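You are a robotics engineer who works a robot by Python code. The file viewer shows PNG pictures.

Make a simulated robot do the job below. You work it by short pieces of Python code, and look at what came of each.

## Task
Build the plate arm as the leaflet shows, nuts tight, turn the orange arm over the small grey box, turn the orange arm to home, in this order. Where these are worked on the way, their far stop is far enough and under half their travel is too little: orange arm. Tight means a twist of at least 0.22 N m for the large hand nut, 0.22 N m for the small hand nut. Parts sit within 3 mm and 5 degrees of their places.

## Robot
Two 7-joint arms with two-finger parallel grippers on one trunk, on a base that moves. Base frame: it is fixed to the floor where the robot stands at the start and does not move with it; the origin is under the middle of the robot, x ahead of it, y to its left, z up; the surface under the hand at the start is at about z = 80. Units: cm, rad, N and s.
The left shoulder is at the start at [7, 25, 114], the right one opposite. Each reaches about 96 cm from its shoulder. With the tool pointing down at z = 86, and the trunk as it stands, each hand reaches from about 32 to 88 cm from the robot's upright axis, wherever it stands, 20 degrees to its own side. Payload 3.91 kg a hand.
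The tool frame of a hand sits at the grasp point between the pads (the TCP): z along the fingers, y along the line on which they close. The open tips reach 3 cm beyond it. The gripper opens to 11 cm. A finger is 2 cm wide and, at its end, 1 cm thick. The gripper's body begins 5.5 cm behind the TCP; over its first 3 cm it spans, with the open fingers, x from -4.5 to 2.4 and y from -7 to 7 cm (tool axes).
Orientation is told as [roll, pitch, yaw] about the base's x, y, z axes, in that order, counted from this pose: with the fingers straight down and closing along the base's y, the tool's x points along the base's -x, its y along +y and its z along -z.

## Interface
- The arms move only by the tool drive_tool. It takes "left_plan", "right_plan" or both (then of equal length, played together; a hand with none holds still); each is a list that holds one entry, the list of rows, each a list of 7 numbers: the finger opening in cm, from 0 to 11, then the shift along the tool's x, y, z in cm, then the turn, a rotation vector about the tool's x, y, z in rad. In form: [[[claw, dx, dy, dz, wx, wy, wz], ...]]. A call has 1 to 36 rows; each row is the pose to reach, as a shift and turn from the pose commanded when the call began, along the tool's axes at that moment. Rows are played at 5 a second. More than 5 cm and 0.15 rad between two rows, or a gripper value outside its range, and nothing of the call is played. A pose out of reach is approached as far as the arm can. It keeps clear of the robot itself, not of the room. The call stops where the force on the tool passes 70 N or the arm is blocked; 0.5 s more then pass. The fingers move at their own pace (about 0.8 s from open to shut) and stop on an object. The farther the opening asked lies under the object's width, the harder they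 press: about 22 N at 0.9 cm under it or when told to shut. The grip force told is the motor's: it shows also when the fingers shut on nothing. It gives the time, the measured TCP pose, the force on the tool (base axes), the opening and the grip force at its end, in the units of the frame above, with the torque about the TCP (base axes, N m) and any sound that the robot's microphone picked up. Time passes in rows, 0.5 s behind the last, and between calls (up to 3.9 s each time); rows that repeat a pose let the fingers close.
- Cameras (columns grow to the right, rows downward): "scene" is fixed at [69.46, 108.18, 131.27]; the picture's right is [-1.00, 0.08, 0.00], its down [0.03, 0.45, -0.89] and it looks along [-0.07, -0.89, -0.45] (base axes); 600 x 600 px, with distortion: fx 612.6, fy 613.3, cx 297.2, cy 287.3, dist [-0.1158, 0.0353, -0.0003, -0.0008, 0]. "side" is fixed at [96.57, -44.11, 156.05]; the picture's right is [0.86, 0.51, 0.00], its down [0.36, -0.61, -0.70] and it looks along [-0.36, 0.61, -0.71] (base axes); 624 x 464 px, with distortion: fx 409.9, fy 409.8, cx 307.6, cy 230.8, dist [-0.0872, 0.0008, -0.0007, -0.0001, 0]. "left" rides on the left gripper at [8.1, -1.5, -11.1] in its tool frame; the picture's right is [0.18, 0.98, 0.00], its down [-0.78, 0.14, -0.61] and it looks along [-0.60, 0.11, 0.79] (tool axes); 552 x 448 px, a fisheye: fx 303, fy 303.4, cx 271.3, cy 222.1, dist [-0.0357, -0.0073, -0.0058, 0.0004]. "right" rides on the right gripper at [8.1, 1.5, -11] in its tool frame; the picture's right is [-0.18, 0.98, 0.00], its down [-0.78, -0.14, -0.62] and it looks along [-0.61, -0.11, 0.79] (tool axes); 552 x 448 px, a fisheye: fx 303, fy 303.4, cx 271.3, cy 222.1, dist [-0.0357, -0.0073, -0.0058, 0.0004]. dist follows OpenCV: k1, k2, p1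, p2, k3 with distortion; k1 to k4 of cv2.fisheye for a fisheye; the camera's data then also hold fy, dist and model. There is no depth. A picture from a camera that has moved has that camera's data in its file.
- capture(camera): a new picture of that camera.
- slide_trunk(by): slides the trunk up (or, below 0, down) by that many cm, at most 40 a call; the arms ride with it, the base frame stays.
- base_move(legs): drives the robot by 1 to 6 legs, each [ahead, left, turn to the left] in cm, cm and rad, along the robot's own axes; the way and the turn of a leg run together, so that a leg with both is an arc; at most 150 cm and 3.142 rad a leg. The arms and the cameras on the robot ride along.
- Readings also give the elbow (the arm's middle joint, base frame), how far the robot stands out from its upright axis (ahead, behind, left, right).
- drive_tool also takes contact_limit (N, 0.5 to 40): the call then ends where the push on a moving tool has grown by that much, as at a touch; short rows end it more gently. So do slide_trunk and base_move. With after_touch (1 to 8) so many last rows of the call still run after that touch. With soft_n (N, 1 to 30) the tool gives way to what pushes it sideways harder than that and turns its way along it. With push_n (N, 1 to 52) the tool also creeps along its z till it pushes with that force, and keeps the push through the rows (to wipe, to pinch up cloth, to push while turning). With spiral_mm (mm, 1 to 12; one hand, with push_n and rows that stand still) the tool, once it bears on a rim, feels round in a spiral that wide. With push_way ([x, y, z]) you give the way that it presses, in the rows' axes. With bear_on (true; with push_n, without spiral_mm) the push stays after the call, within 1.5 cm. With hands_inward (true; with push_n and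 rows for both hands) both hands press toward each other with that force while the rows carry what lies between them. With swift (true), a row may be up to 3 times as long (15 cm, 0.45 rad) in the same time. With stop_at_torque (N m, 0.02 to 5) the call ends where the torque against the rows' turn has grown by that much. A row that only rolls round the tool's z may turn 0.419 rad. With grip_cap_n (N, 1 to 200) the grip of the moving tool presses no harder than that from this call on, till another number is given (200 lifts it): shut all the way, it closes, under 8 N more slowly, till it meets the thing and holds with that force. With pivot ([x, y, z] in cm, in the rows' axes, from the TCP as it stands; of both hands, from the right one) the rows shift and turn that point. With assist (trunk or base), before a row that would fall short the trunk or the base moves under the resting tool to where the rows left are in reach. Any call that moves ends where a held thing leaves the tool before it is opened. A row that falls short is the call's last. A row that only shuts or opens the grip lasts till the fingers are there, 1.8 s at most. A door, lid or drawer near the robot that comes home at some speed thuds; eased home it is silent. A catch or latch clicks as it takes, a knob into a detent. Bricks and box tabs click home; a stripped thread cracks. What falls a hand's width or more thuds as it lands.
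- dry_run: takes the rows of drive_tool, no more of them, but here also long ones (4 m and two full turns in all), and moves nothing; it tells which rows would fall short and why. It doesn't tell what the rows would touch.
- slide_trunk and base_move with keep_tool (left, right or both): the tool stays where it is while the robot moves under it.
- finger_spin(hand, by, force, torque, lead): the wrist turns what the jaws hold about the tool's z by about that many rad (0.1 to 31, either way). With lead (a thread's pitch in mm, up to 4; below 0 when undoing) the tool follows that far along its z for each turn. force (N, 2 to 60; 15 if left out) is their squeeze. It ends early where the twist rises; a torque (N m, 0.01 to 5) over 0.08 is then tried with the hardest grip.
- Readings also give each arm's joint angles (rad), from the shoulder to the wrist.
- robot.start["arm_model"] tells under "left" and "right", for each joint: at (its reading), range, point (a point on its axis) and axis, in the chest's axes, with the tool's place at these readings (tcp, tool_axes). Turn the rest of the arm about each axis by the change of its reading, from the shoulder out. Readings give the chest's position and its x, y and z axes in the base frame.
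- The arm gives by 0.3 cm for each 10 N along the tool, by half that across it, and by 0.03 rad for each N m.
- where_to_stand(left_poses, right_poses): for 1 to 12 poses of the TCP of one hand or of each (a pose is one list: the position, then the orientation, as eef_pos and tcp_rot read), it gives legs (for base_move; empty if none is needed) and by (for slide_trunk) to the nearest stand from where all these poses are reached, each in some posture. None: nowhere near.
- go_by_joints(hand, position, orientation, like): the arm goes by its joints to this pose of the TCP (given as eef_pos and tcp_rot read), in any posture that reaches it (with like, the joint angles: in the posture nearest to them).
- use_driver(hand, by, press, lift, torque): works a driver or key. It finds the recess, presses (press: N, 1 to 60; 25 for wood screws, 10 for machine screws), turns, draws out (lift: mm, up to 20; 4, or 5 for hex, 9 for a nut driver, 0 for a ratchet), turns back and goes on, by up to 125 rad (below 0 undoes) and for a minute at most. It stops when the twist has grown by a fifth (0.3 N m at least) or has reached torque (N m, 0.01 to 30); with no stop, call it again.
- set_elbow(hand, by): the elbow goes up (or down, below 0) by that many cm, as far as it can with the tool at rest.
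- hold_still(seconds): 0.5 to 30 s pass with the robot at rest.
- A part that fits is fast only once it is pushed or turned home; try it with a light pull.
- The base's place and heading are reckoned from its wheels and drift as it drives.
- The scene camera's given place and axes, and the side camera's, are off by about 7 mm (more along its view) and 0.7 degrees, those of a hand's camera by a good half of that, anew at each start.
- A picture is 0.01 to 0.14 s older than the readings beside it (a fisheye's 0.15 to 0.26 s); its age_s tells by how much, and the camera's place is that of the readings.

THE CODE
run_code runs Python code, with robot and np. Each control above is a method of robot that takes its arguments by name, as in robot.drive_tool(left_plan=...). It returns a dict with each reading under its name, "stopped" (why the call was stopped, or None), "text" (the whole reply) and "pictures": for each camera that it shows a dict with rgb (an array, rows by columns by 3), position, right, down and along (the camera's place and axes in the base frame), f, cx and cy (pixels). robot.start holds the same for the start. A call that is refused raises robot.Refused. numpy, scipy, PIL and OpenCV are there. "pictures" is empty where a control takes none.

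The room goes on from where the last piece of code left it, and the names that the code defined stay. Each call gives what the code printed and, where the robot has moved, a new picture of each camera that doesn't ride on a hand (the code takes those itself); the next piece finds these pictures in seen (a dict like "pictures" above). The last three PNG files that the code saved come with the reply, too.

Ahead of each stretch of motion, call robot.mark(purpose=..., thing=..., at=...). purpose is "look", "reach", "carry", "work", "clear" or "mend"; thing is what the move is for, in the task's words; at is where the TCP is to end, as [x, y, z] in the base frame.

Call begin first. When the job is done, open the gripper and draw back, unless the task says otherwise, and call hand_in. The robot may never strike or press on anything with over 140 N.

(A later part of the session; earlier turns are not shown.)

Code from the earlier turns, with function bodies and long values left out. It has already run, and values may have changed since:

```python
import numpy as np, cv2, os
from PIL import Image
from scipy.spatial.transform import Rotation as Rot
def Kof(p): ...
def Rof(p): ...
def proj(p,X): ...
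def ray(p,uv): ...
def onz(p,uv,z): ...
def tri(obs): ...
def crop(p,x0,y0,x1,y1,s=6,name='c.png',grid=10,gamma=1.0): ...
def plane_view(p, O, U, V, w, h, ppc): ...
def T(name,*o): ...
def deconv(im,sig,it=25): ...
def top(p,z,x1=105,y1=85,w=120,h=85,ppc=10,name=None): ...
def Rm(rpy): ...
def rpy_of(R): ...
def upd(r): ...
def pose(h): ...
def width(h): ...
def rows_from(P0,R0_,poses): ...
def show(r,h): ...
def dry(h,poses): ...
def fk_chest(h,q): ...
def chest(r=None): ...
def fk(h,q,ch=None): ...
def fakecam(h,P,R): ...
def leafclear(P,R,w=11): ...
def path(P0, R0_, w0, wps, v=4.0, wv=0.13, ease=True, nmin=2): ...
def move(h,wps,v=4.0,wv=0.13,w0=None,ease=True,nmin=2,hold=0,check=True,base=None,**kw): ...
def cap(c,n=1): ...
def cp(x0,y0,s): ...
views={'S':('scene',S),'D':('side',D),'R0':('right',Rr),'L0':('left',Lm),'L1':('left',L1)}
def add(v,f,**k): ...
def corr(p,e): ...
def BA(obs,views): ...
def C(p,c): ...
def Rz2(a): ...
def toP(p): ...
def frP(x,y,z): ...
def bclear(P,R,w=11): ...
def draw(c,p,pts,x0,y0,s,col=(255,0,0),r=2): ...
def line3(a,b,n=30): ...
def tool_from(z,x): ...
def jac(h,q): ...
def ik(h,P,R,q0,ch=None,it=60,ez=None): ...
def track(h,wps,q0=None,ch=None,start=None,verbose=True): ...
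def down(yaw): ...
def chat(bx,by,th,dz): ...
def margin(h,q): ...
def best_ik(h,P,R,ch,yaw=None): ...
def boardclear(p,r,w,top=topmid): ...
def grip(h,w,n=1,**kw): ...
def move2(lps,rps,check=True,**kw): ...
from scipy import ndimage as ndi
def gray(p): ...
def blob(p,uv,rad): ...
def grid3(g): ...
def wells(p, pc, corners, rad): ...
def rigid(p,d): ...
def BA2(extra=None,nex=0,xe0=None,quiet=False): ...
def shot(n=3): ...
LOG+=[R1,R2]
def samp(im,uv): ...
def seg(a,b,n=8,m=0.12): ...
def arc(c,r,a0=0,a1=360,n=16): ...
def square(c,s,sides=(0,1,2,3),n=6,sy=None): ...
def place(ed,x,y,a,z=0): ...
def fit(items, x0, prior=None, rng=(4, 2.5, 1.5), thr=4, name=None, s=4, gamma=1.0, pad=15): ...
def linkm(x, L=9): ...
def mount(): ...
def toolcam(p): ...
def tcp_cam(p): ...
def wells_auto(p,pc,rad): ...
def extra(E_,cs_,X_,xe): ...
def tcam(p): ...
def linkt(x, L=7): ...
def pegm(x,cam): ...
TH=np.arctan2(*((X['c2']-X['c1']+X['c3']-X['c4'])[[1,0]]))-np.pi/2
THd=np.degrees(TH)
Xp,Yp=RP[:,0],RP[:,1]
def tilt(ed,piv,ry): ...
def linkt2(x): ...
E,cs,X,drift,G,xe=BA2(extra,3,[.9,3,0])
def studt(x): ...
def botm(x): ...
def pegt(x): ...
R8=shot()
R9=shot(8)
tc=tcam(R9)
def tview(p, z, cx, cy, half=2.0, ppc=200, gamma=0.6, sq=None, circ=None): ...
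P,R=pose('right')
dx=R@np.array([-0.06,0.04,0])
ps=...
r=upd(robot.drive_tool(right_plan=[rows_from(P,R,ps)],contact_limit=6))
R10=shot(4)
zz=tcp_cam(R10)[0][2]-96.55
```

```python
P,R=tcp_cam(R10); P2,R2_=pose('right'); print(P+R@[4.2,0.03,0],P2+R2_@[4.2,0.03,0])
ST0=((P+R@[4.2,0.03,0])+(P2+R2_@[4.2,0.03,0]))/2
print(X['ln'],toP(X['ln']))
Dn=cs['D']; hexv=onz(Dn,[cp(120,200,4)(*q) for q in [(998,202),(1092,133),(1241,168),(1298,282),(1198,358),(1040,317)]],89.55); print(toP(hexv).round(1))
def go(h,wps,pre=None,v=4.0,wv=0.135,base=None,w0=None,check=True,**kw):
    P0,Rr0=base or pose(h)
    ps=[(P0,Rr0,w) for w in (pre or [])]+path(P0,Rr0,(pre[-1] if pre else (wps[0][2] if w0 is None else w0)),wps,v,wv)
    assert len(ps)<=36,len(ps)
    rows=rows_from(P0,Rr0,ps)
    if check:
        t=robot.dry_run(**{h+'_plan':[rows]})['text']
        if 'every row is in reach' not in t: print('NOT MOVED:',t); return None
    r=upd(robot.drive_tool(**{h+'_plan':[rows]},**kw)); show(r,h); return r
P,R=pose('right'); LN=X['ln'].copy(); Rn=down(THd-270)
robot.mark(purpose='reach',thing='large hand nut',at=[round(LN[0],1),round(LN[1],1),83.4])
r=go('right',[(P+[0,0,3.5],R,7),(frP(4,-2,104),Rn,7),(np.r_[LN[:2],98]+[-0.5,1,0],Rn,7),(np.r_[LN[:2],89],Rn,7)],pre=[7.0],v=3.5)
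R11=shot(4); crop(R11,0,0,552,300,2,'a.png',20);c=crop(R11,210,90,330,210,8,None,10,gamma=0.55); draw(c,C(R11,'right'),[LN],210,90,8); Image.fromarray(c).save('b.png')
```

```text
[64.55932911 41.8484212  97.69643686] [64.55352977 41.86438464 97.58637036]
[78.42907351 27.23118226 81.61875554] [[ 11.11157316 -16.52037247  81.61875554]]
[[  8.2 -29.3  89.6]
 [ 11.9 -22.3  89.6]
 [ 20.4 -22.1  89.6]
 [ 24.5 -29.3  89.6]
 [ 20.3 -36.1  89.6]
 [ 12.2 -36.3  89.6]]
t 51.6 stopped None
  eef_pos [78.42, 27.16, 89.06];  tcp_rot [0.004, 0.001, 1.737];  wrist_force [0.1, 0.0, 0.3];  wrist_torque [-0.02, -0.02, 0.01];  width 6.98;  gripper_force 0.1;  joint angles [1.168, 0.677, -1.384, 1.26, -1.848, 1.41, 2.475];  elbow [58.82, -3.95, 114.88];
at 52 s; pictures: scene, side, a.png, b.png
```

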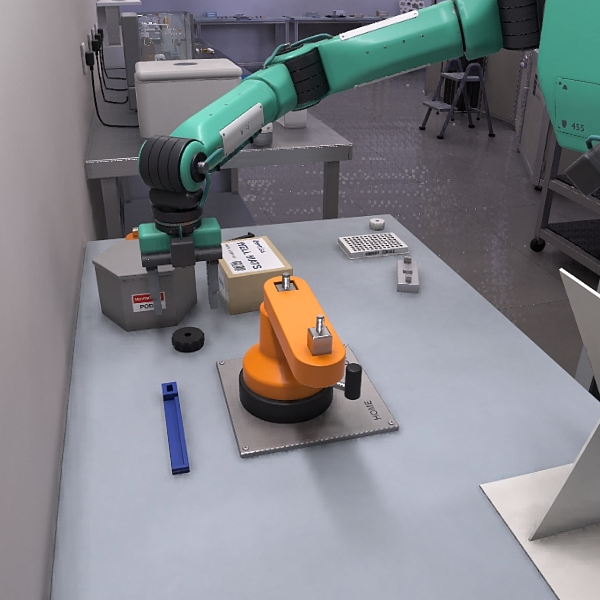

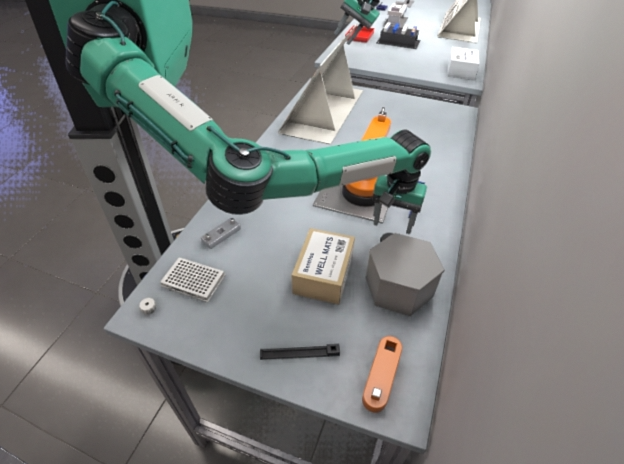

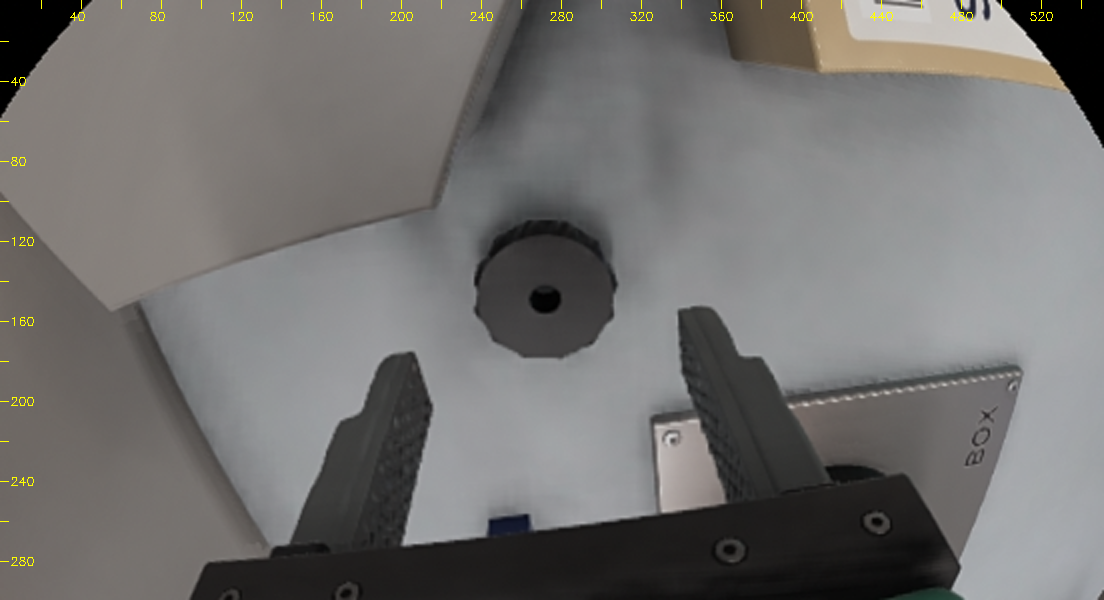

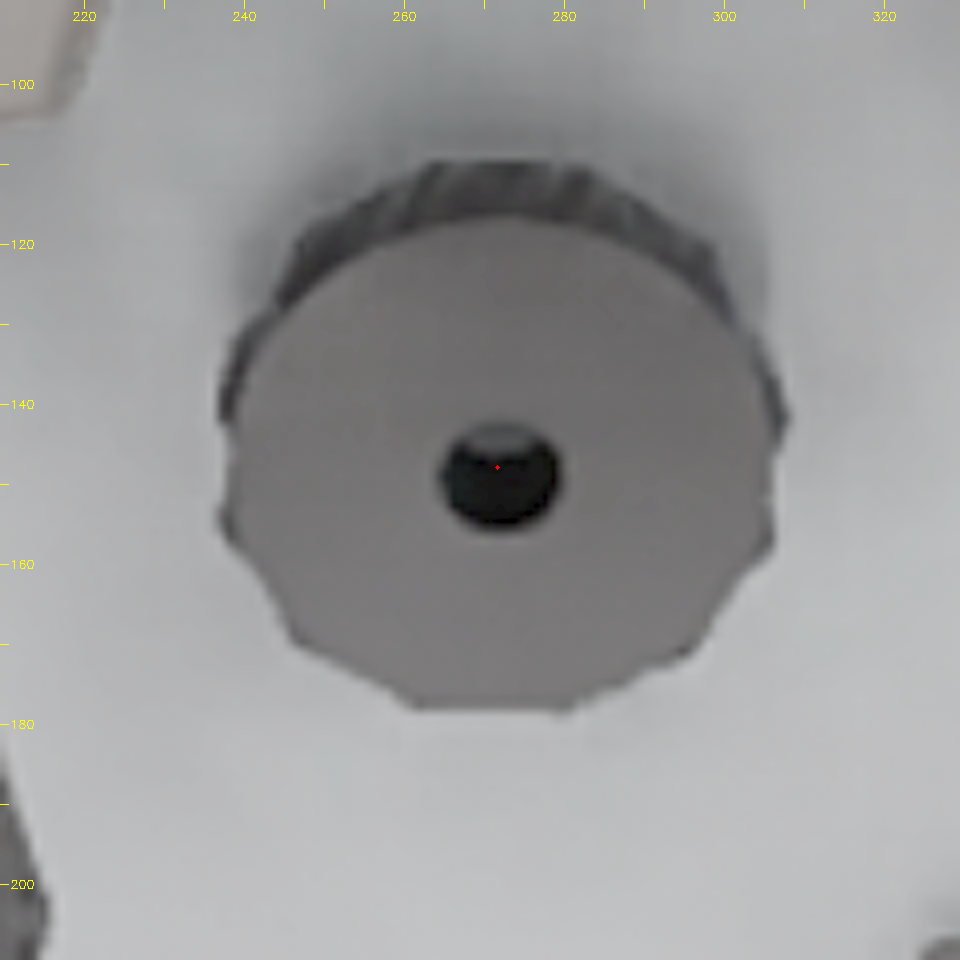

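```python
views['R11']=('right',R11); add('R11',cp(210,90,8),ln=(501,478)); add('R11',cp(0,0,2),c1=(651,418),c4=(1022,371))
E,cs,X,drift,G,xe=BA2(extra,3,[.9,3,0],quiet=True); print(X['ln'],X['c1'],X['bb_ll'])
R11c=C(R11,'right')
xn=fit([(R11c,lambda x:[arc((x[0],x[1],X['ln'][2]),x[2],0,360,20)])],[X['ln'][0],X['ln'][1],0.5],None,rng=(2,1.2))
tg_=np.r_[xn[:2],83.4]
r=move('right',[(tg_+[0,0,3],Rn,6.4),(tg_,Rn,6.2)],v=1.0,base=tcp_cam(R11),contact_limit=8,w0=7)
R12=shot(3); tc=tcam(R12); zt=tcp_cam(R12)[0][2]-X['ln'][2]
xn=fit([(tc,lambda x:[arc((x[0],x[1],zt),x[2],0,360,20)])],[0,0,0.5],None,rng=(4,2,1.2),name='a.png',s=6,pad=60,gamma=0.6); print(zt)
```

```text
right [-0.2639  0.1471  0.047  -0.0031 -0.0072 -0.0004] +- [0.0279 0.0413 0.0777 0.0016 0.0016 0.0014]
drift [-0.0641 -0.2029 -0.0072] grid [43.2092 -6.8861 81.3049  0.1715  0.9009] cost 104.7
[78.39098237 27.33451793 81.6021449 ] [74.09259959 33.11459639 80.35449528] [65.42365751  1.67463469 80.09995199]
fit [78.396 27.343  0.513] med px 0.1 n ['20/20']
t 54.4 stopped None
  eef_pos [78.7, 27.39, 83.47];  tcp_rot [0.002, -0.001, 1.737];  wrist_force [-0.6, 0.1, 0.3];  wrist_torque [-0.02, 0.0, 0.02];  width 6.28;  gripper_force 0.0;  joint angles [1.105, 0.628, -1.398, 1.157, -1.876, 1.323, 2.433];  elbow [58.29, -2.64, 112.46];
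fit [-0.292  0.138  0.531] med px 0.1 n ['20/20']
2.1231866237943677
at 54 s; pictures: scene, side, a.png
```

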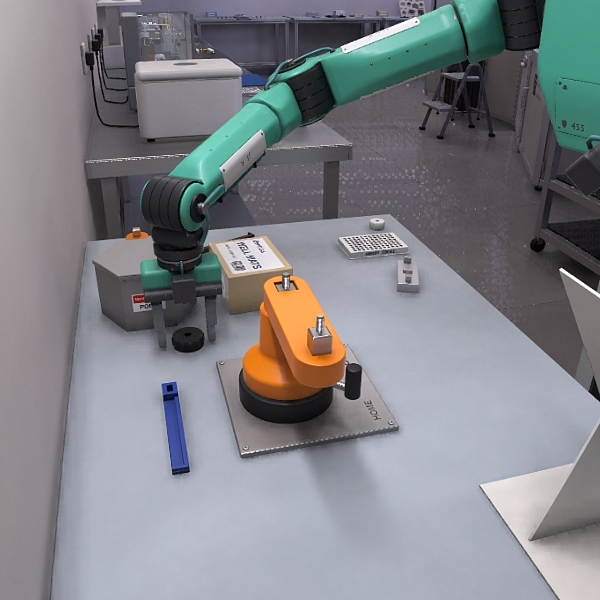

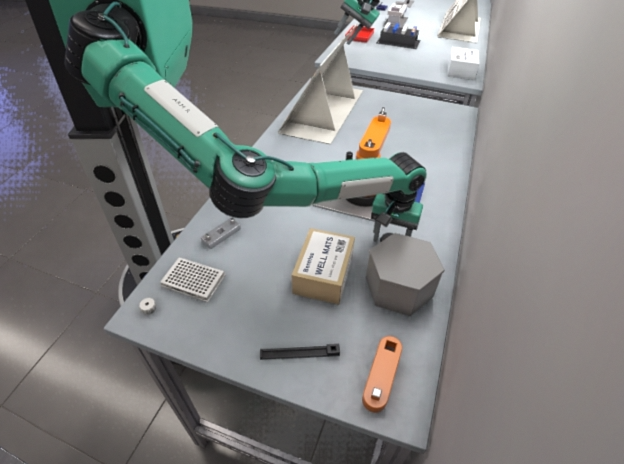

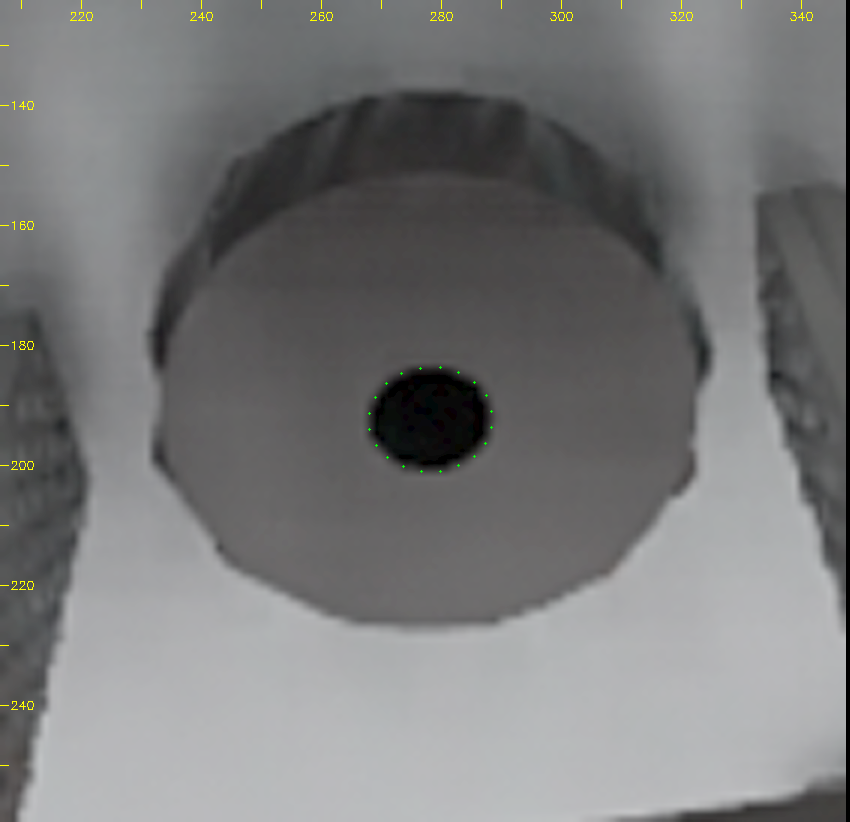

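```python
def nutm(c,z,rh,ro,a0,a1): return [arc((c[0],c[1],z),rh,0,360,20),arc((c[0],c[1],z),ro,a0,a1,24)]
za=tcp_cam(R11)[0][2]-81.6; print(za,R11['tcp'][0][2]-81.6)
xa=fit([(tcam(R11),lambda x:nutm(x,za,x[2],x[3],-65,65))],[-0.1,0,0.51,2.3],None,rng=(3,2,1.2),name='a.png',s=6,gamma=0.6)
xb=fit([(tcam(R12),lambda x:nutm(x,x[2],xa[2],xa[3],-65,65))],[-0.15,0.15,1.9],None,rng=(3,2,1.2),name='b.png',s=6,gamma=0.6)
for p in LOG[-8:]: print((tcp_cam(p)[0]-p['tcp'][0]).round(2))
```

```text
7.416319091911632 7.460000000000008
fit [-0.166 -0.113  0.515  2.281] med px 0.1 n ['42/44']
fit [-0.126  0.161  1.857] med px 0.11 n ['43/44']
[ 0.05 -0.19  0.02]
[-0.06 -0.03  0.13]
[-0.26 -0.07 -0.03]
[ 0.06 -0.14 -0.05]
[ 0.06 -0.14 -0.05]
[ 0.01 -0.02  0.1 ]
[-0.09  0.01 -0.04]
[-0.14 -0.04  0.26]
at 54 s; pictures: a.png, b.png
```

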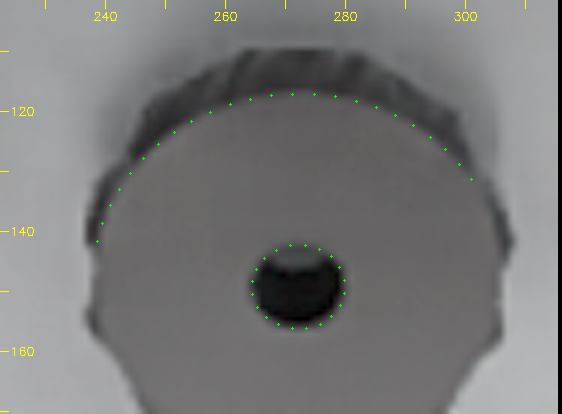

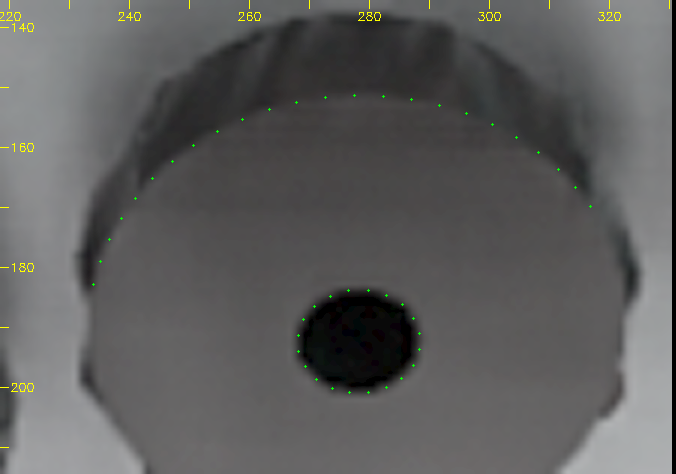

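```python
r=upd(robot.drive_tool(right_plan=[[[6.2,-0.12,0.14,0.04,0,0,0],[5.3,-0.12,0.14,0.04,0,0,0],[0,-0.12,0.14,0.04,0,0,0]]])); show(r,'right')
R13=shot(3)
xb=fit([(tcam(R13),lambda x:nutm(x,x[2],xa[2],xa[3],-65,65))],[0,0,1.8],None,rng=(3,2,1.2),name='b.png',s=6,gamma=0.6,pad=30)
```

```text
t 55.8 stopped None
  eef_pos [78.33, 27.51, 83.36];  tcp_rot [-0.002, 0.0, 1.74];  wrist_force [-0.4, 1.4, 0.0];  wrist_torque [0.03, -0.01, 0.0];  width 4.78;  gripper_force 22.4;  joint angles [1.101, 0.628, -1.398, 1.166, -1.881, 1.318, 2.442];  elbow [58.12, -2.7, 112.21];
fit [0.043 0.007 1.655] med px 0.1 n ['43/44']
at 56 s; pictures: scene, side, b.png
```

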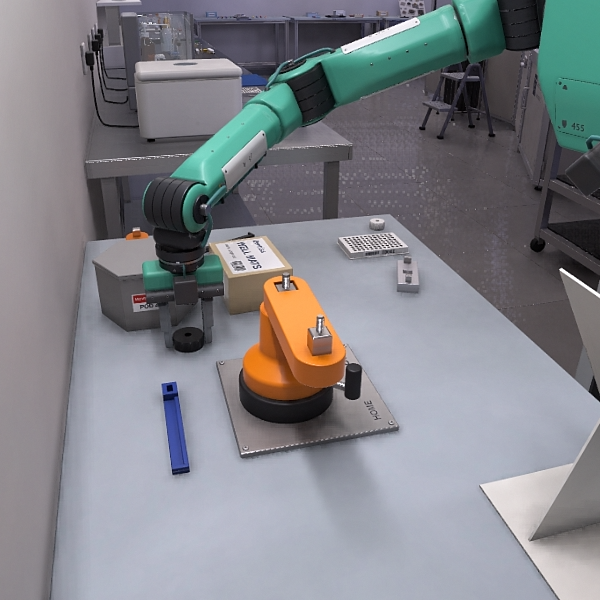

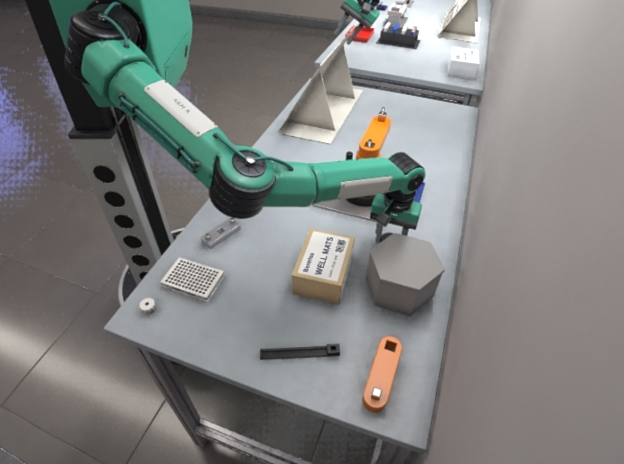

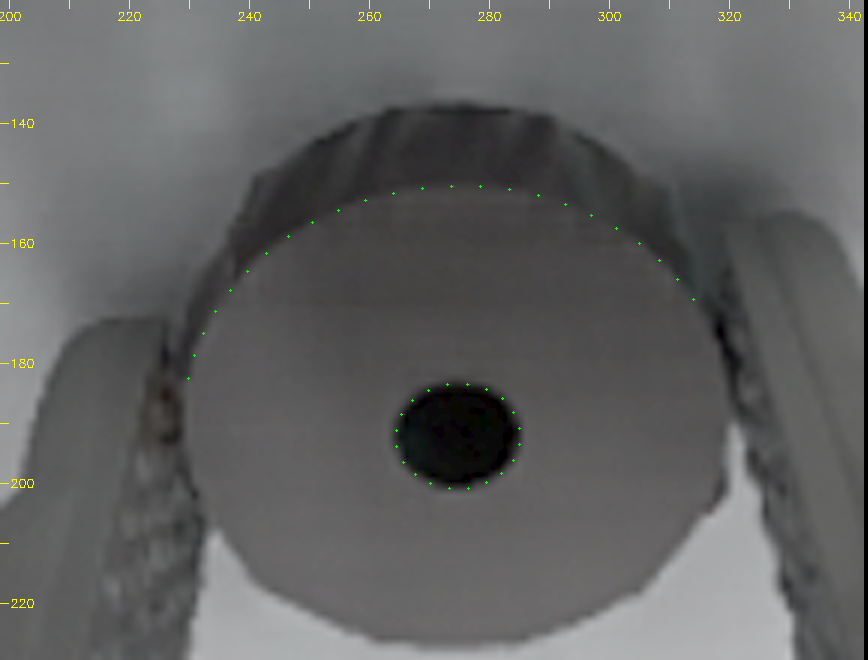

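```python
COL=ST0[:2].copy()
P,R=pose('right')
robot.mark(purpose='carry',thing='large hand nut, onto the stud of the column',at=frP(0,0,101.5).round(1).tolist())
wps=[(P+[-0.2,0.5,5],down(THd-270),0),(P+[-1.5,3,14],down(THd-250),0),(frP(5,-8.5,103.5),down(THd-170),0),(frP(0.8,-3.3,103.6),down(THd-90),0)]
r=go('right',wps,wv=0.14)
R14=shot(4); crop(R14,130,0,420,280,4,'a.png',10);
```

```text
t 61.3 stopped None
  eef_pos [66.0, 38.56, 103.66];  tcp_rot [0.0, 0.005, -1.405];  wrist_force [0.6, -0.7, 0.4];  wrist_torque [-0.01, -0.04, 0.0];  width 4.78;  gripper_force 21.9;  joint angles [1.431, 0.564, -1.475, 1.58, -1.691, 1.587, -0.232];  elbow [61.05, 1.26, 122.32];
at 61 s; pictures: scene, side, a.png
```

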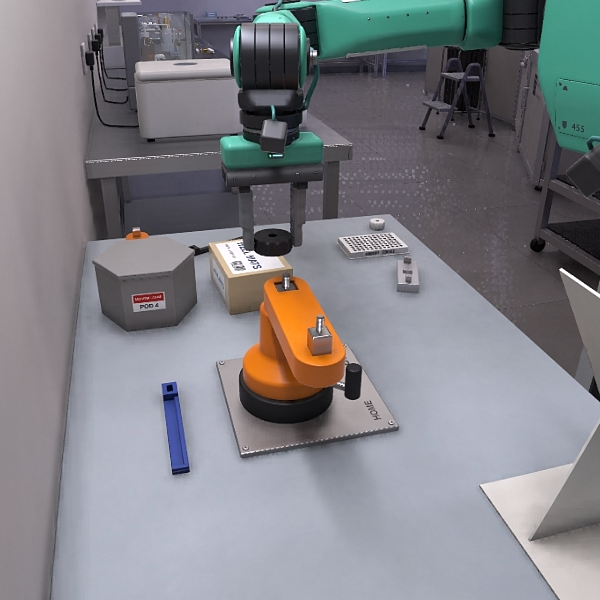

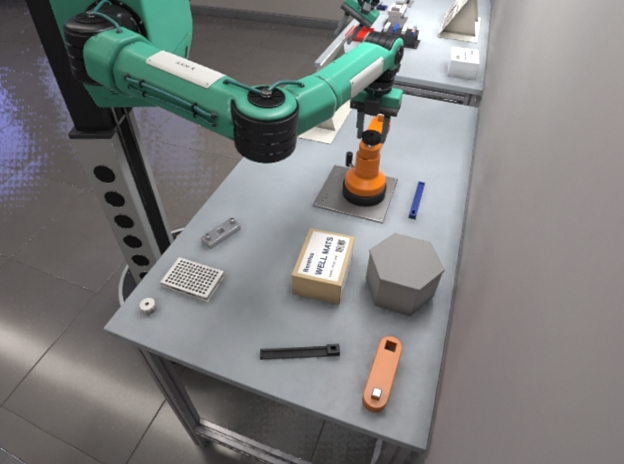

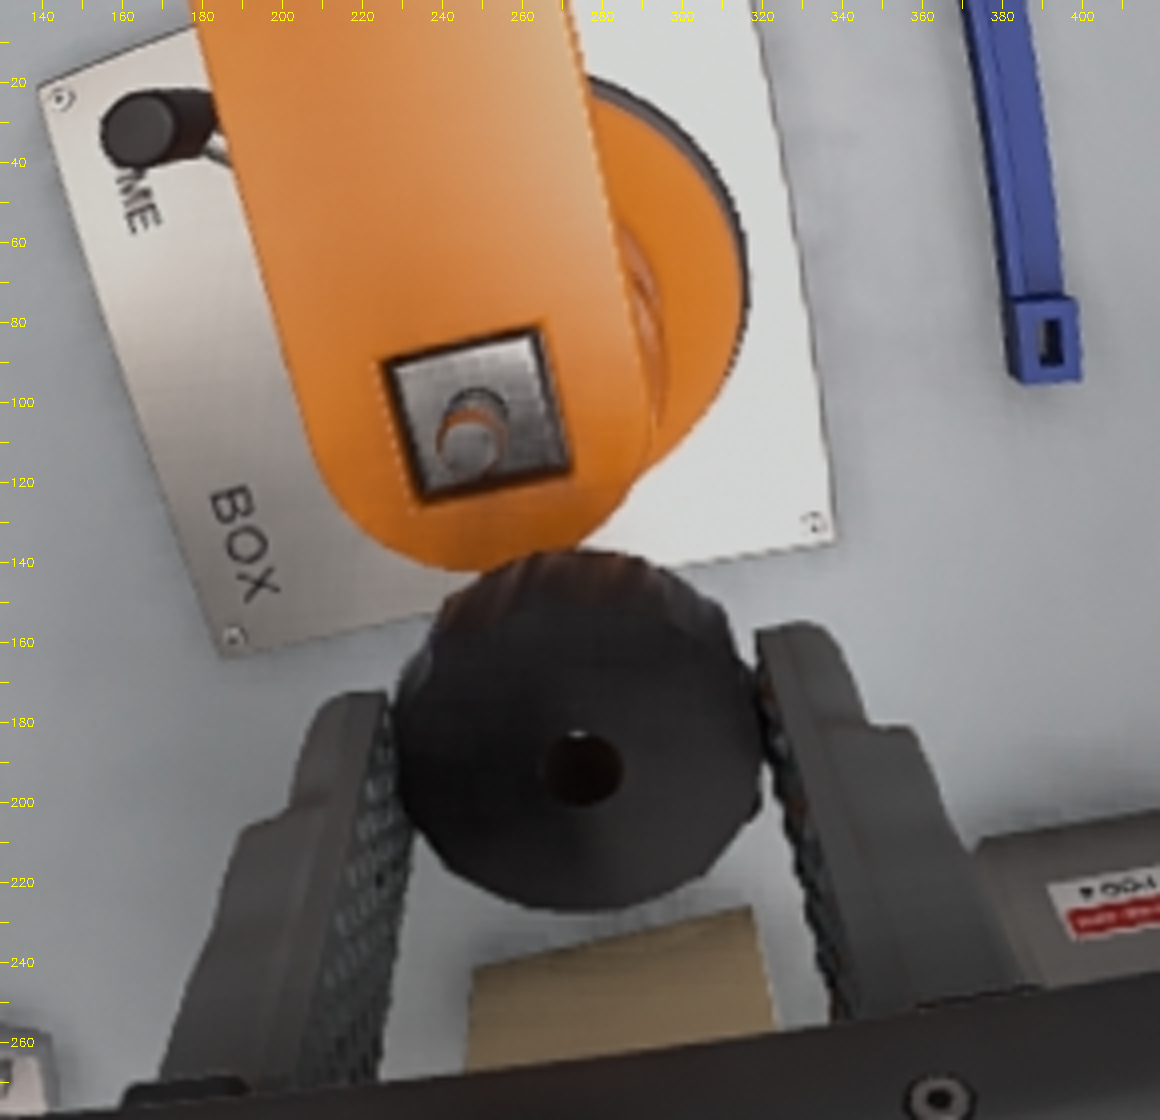

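```python
f=cp(130,0,4); views['R14']=('right',R14); add('R14',f,s0=(468,451),ht=(136,131),c3=(37,87),c4=(222,659),c1=(836,541),bh=(1050,341))
E,cs,X,drift,G,xe=BA2(extra,3,[.9,3,0],quiet=True); print(X['s0'],X['ht'])
tc=tcam(R14); P,R=tcp_cam(R14); print(P,R14['tcp'][0])
def link1top(x):  # tool frame, link running along +x at angle x[2]
    ed=square((0,0,0),2.505)+[seg((0,2.65,0),(5.5,2.65,0),12,0),seg((0,-2.65,0),(5.5,-2.65,0),12,0)]
    return tilt(place(ed,x[0],x[1],x[2],x[3]),(x[0],x[1],x[3]),x[4])
s_=onz(tc,[f(477,415)],7.0)[0]; print(s_)
xk=fit([(tc,link1top)],[s_[0],s_[1],0,7.0,0],[1,1,.1,1,.05],rng=(3,2,1.2),name='a.png',s=6)
print(onz(tc,[f(468,451)],xk[3]-1.55), onz(tc,[f(468,451)],P[2]-X['s0'][2]))
xb=fit([(tc,lambda x:nutm(x,x[2],xa[2],xa[3],110,250))],[0.04,0,1.66],None,rng=(1.5,1.2),thr=1.5,name='b.png',s=6,gamma=0.5)
Image.fromarray(np.concatenate([tview(R14,xk[3]+0.1,xk[0],xk[1],1.7,sq=[2.4],circ=[1.0]),tview(R14,xk[3]-1.55,xk[0],xk[1],1.7,circ=[1.0,0.8])],1)).save('c.png')
```

```text
right [-0.2412  0.1176 -0.0017 -0.0011 -0.0058 -0.0016] +- [0.024  0.0396 0.0677 0.0014 0.0014 0.0014]
drift [-0.0949 -0.2029 -0.0054] grid [43.1912 -6.8698 81.3017  0.1704  0.903 ] cost 142.2
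[64.49349393 41.77889436 98.19907653] [56.71182243 47.24656401 88.04413663]
[ 65.98340566  38.72097483 103.7995797 ] [ 66.    38.56 103.66]
[ 3.38721808 -0.92953993  7.        ]
fit [ 3.325 -0.988 -0.025  7.112 -0.056] med px 0.13 n ['43/48']
[[ 3.24574034 -0.99670005  5.56211459]] [[ 3.23474961 -1.00176852  5.60050317]]
fit [0.02  0.016 1.688] med px 0.19 n ['40/44']
at 61 s; pictures: a.png, b.png, c.png
```

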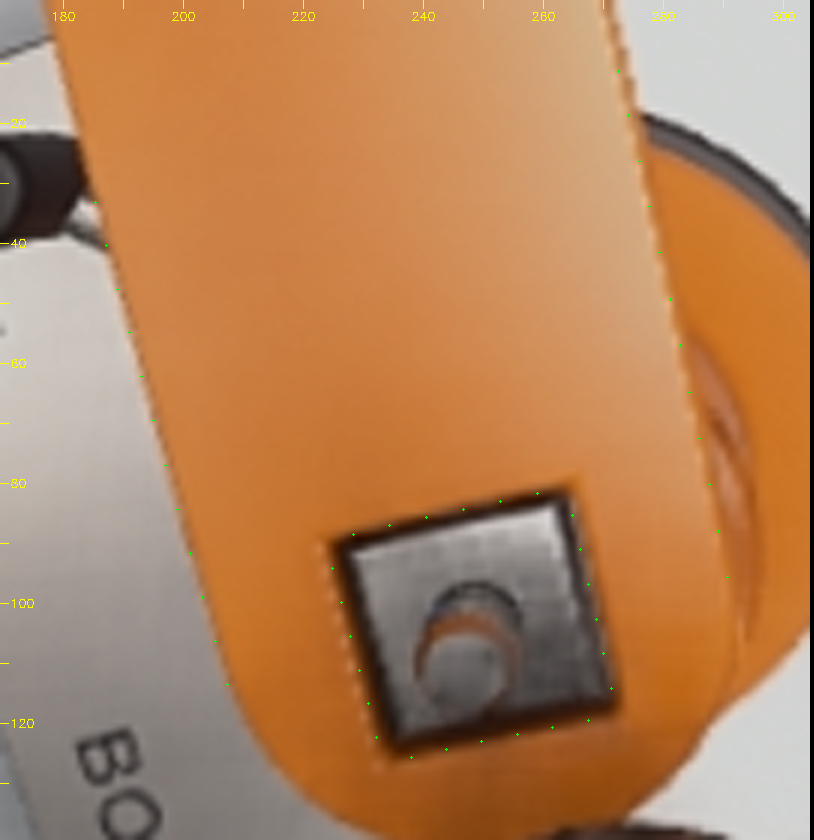

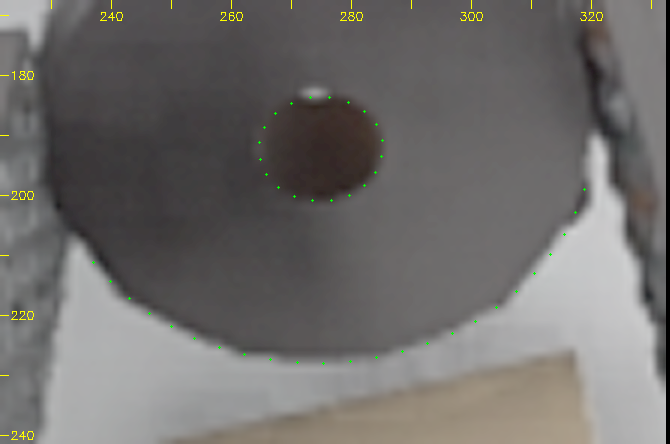

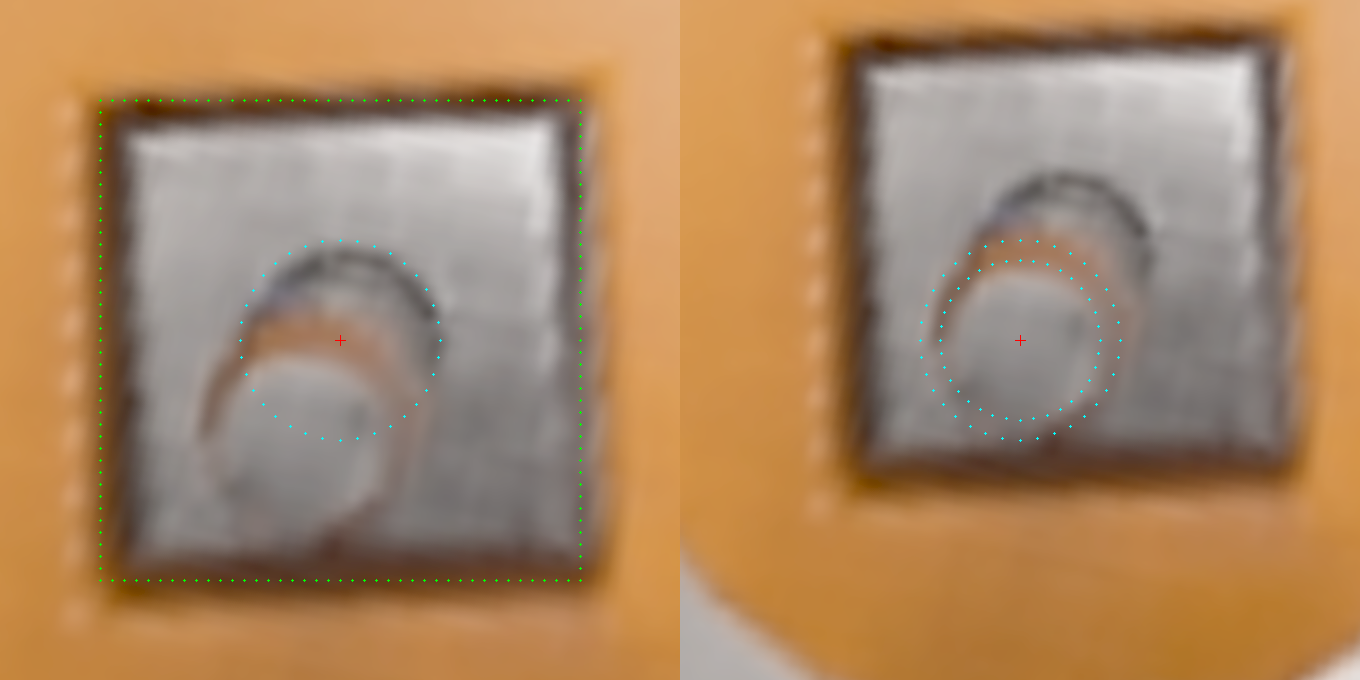

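```python
P,R=tcp_cam(R14); studW=P+R@np.array([3.28,-0.995,5.57]); Rt=down(THd-90); nb=np.array([0.02,0.01,3.3])
tgt=studW+[0,0,0.4]-Rt@nb
Lk14=[(P+p@R.T,t@R.T) for p,t in link1top(xk)]
r=move('right',[(tgt+[0,0,1.0],Rt,0),(tgt,Rt,0)],v=1.0,base=(P,R),contact_limit=5)
R15=shot(4); S4=cap('scene',4); D4=cap('side',4)
crop(R15,130,0,420,280,4,'a.png',10); crop(S4,250,230,330,310,11,'b.png',10); crop(D4,345,110,400,165,14,'c.png',10);
```

```text
t 63.8 stopped None
  eef_pos [64.47, 41.67, 101.74];  tcp_rot [-0.003, -0.004, -1.399];  wrist_force [-0.9, 0.2, -0.6];  wrist_torque [0.01, -0.01, 0.03];  width 4.78;  gripper_force 22.0;  joint angles [1.41, 0.485, -1.492, 1.534, -1.714, 1.573, -0.202];  elbow [60.73, 4.61, 121.71];
at 64 s; pictures: scene, side, a.png, b.png, c.png
```

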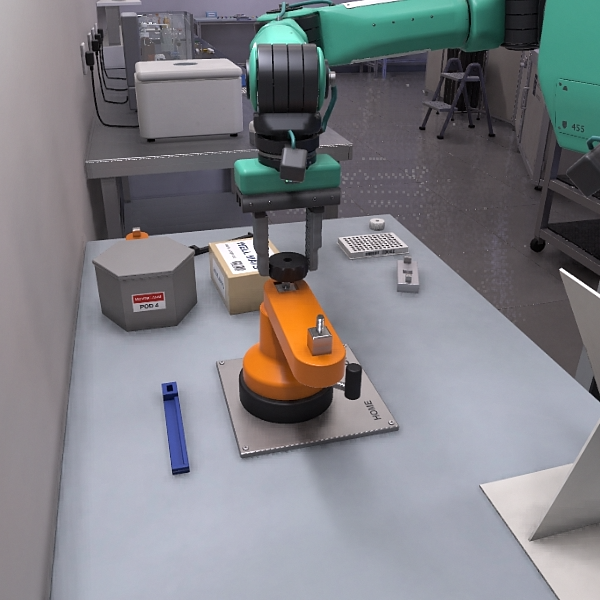

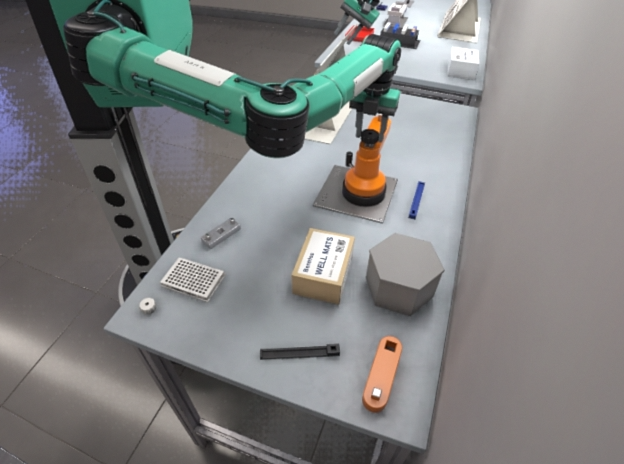

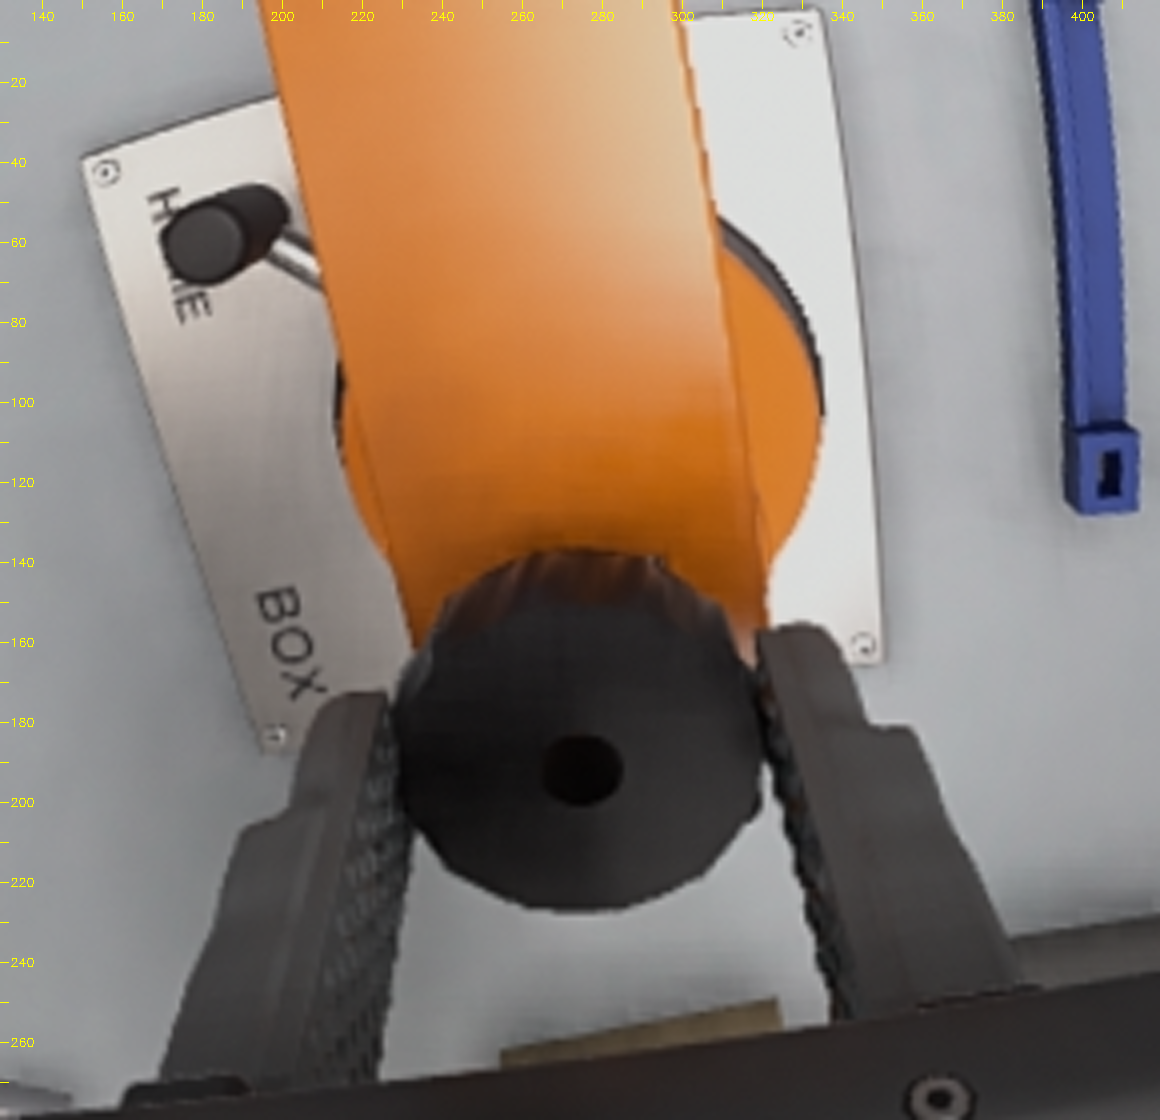

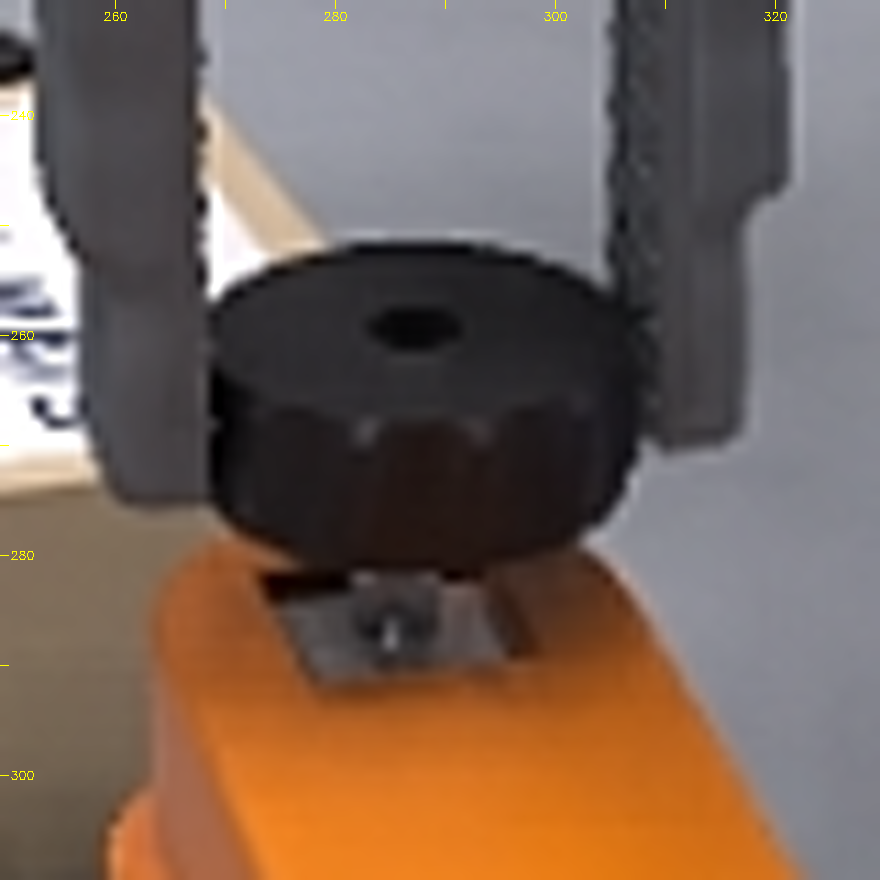

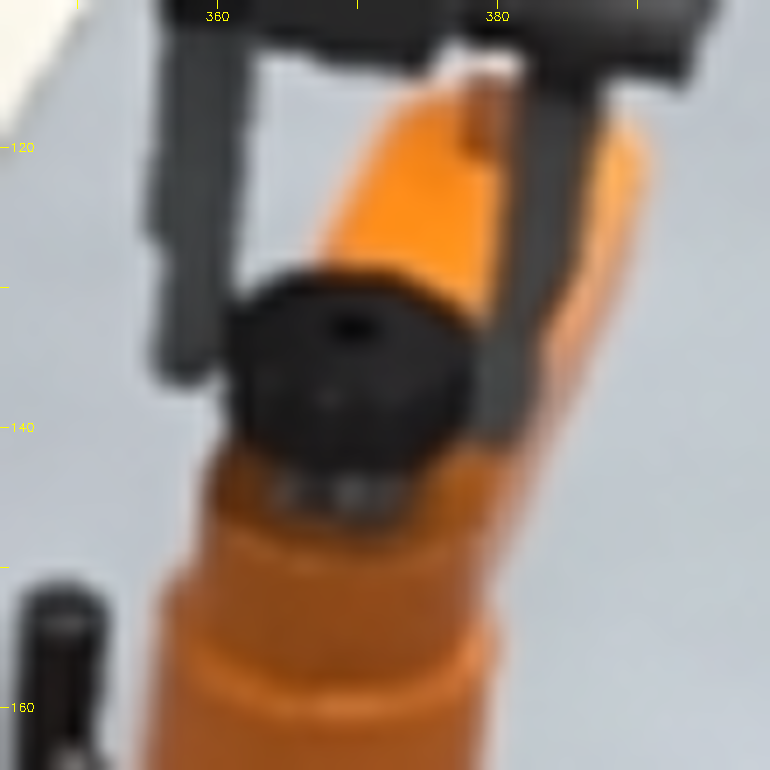

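```python
def detect(p,ed,R_,thr=4):
    im=np.stack([ndi.spline_filter(p['rgb'][...,k].astype(float),3) for k in range(3)],-1)
    P=np.concatenate([e[0] for e in ed]); T_=np.concatenate([e[1] for e in ed])
    u=proj(p,P); t=proj(p,P+1e-3*T_)-u; t/=np.linalg.norm(t,axis=1,keepdims=True); n=np.c_[-t[:,1],t[:,0]]
    o=np.arange(-R_-0.5,R_+0.51,0.1)
    pr=np.mean([samp(im,u[:,None]+o[None,:,None]*n[:,None]+k*t[:,None]) for k in(-1,0,1)],0)
    g=np.linalg.norm(pr[:,10:]-pr[:,:-10],axis=2); oo=o[5:-5]; i=g.argmax(1)
    ok=(g.max(1)>thr)&(i>0)&(i<len(oo)-1)&(u[:,0]>3)&(u[:,0]<p['rgb'].shape[1]-4)&(u[:,1]>3)&(u[:,1]<p['rgb'].shape[0]-4)
    return P,T_,u+oo[i][:,None]*n,ok
def lift(p,ed,R_=2.0,thr=4):
    P,T_,q,ok=detect(p,ed,R_,thr); return [(onz(p,q[ok],P[ok,2]),T_[ok])]
def register(p,ed,name='a.png',rng=(4,2.5,1.5),pr=(.3,.3,.3,.004,.004,.004),s=3,c=None):
    # rigid shift of the scene against the picture's told pose
    c=tcp_cam(p)[0] if c is None else c
    def m(x): M=Rot.from_rotvec(x[3:]).as_matrix(); return [((P-c)@M.T+c+x[:3],t@M.T) for P,t in ed]
    x=fit([(C(p,'right'),m)],np.zeros(6),list(pr),rng=rng,name=name,s=s)
    M=Rot.from_rotvec(x[3:]).as_matrix()
    return lambda W_:(np.array(W_)-c)@M.T+c+x[:3]
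def plate_edges():
    c=[X[k] for k in('c1','c2','c3','c4')]; return [seg(c[i],c[(i+1)%4],14,0.03) for i in range(4)]
R14c=C(R14,'right')
ed=[Lk14[4],Lk14[5],arc(X['ht'],0.9,0,360,20),seg(X['c1'],X['c2'],14,.05),seg(X['c3'],X['c4'],14,.05),seg(X['c3'],X['c3']+3*Xp,5),seg(X['c1'],X['c1']-2*Xp,4)]
ed+=place(square((0,0,0),1.7,n=5,sy=2.1),X['bh'][0],X['bh'][1],TH,X['bh'][2])
ed=lift(R14c,ed)
c=crop(R14,130,0,420,200,4,None,10); draw(c,R14c,ed[0][0],130,0,4,(0,255,0),1); Image.fromarray(c).save('b.png')
Tm=register(R15,ed,s=4); P,R=tcp_cam(R15); print(R.T@(Tm(studW)-P))
```

```text
fit [ 0.271 -0.073 -0.085  0.002  0.004 -0.004] med px 0.34 n ['75/84']
[0.02003765 0.27369726 3.90623654]
at 64 s; pictures: b.png, a.png
```

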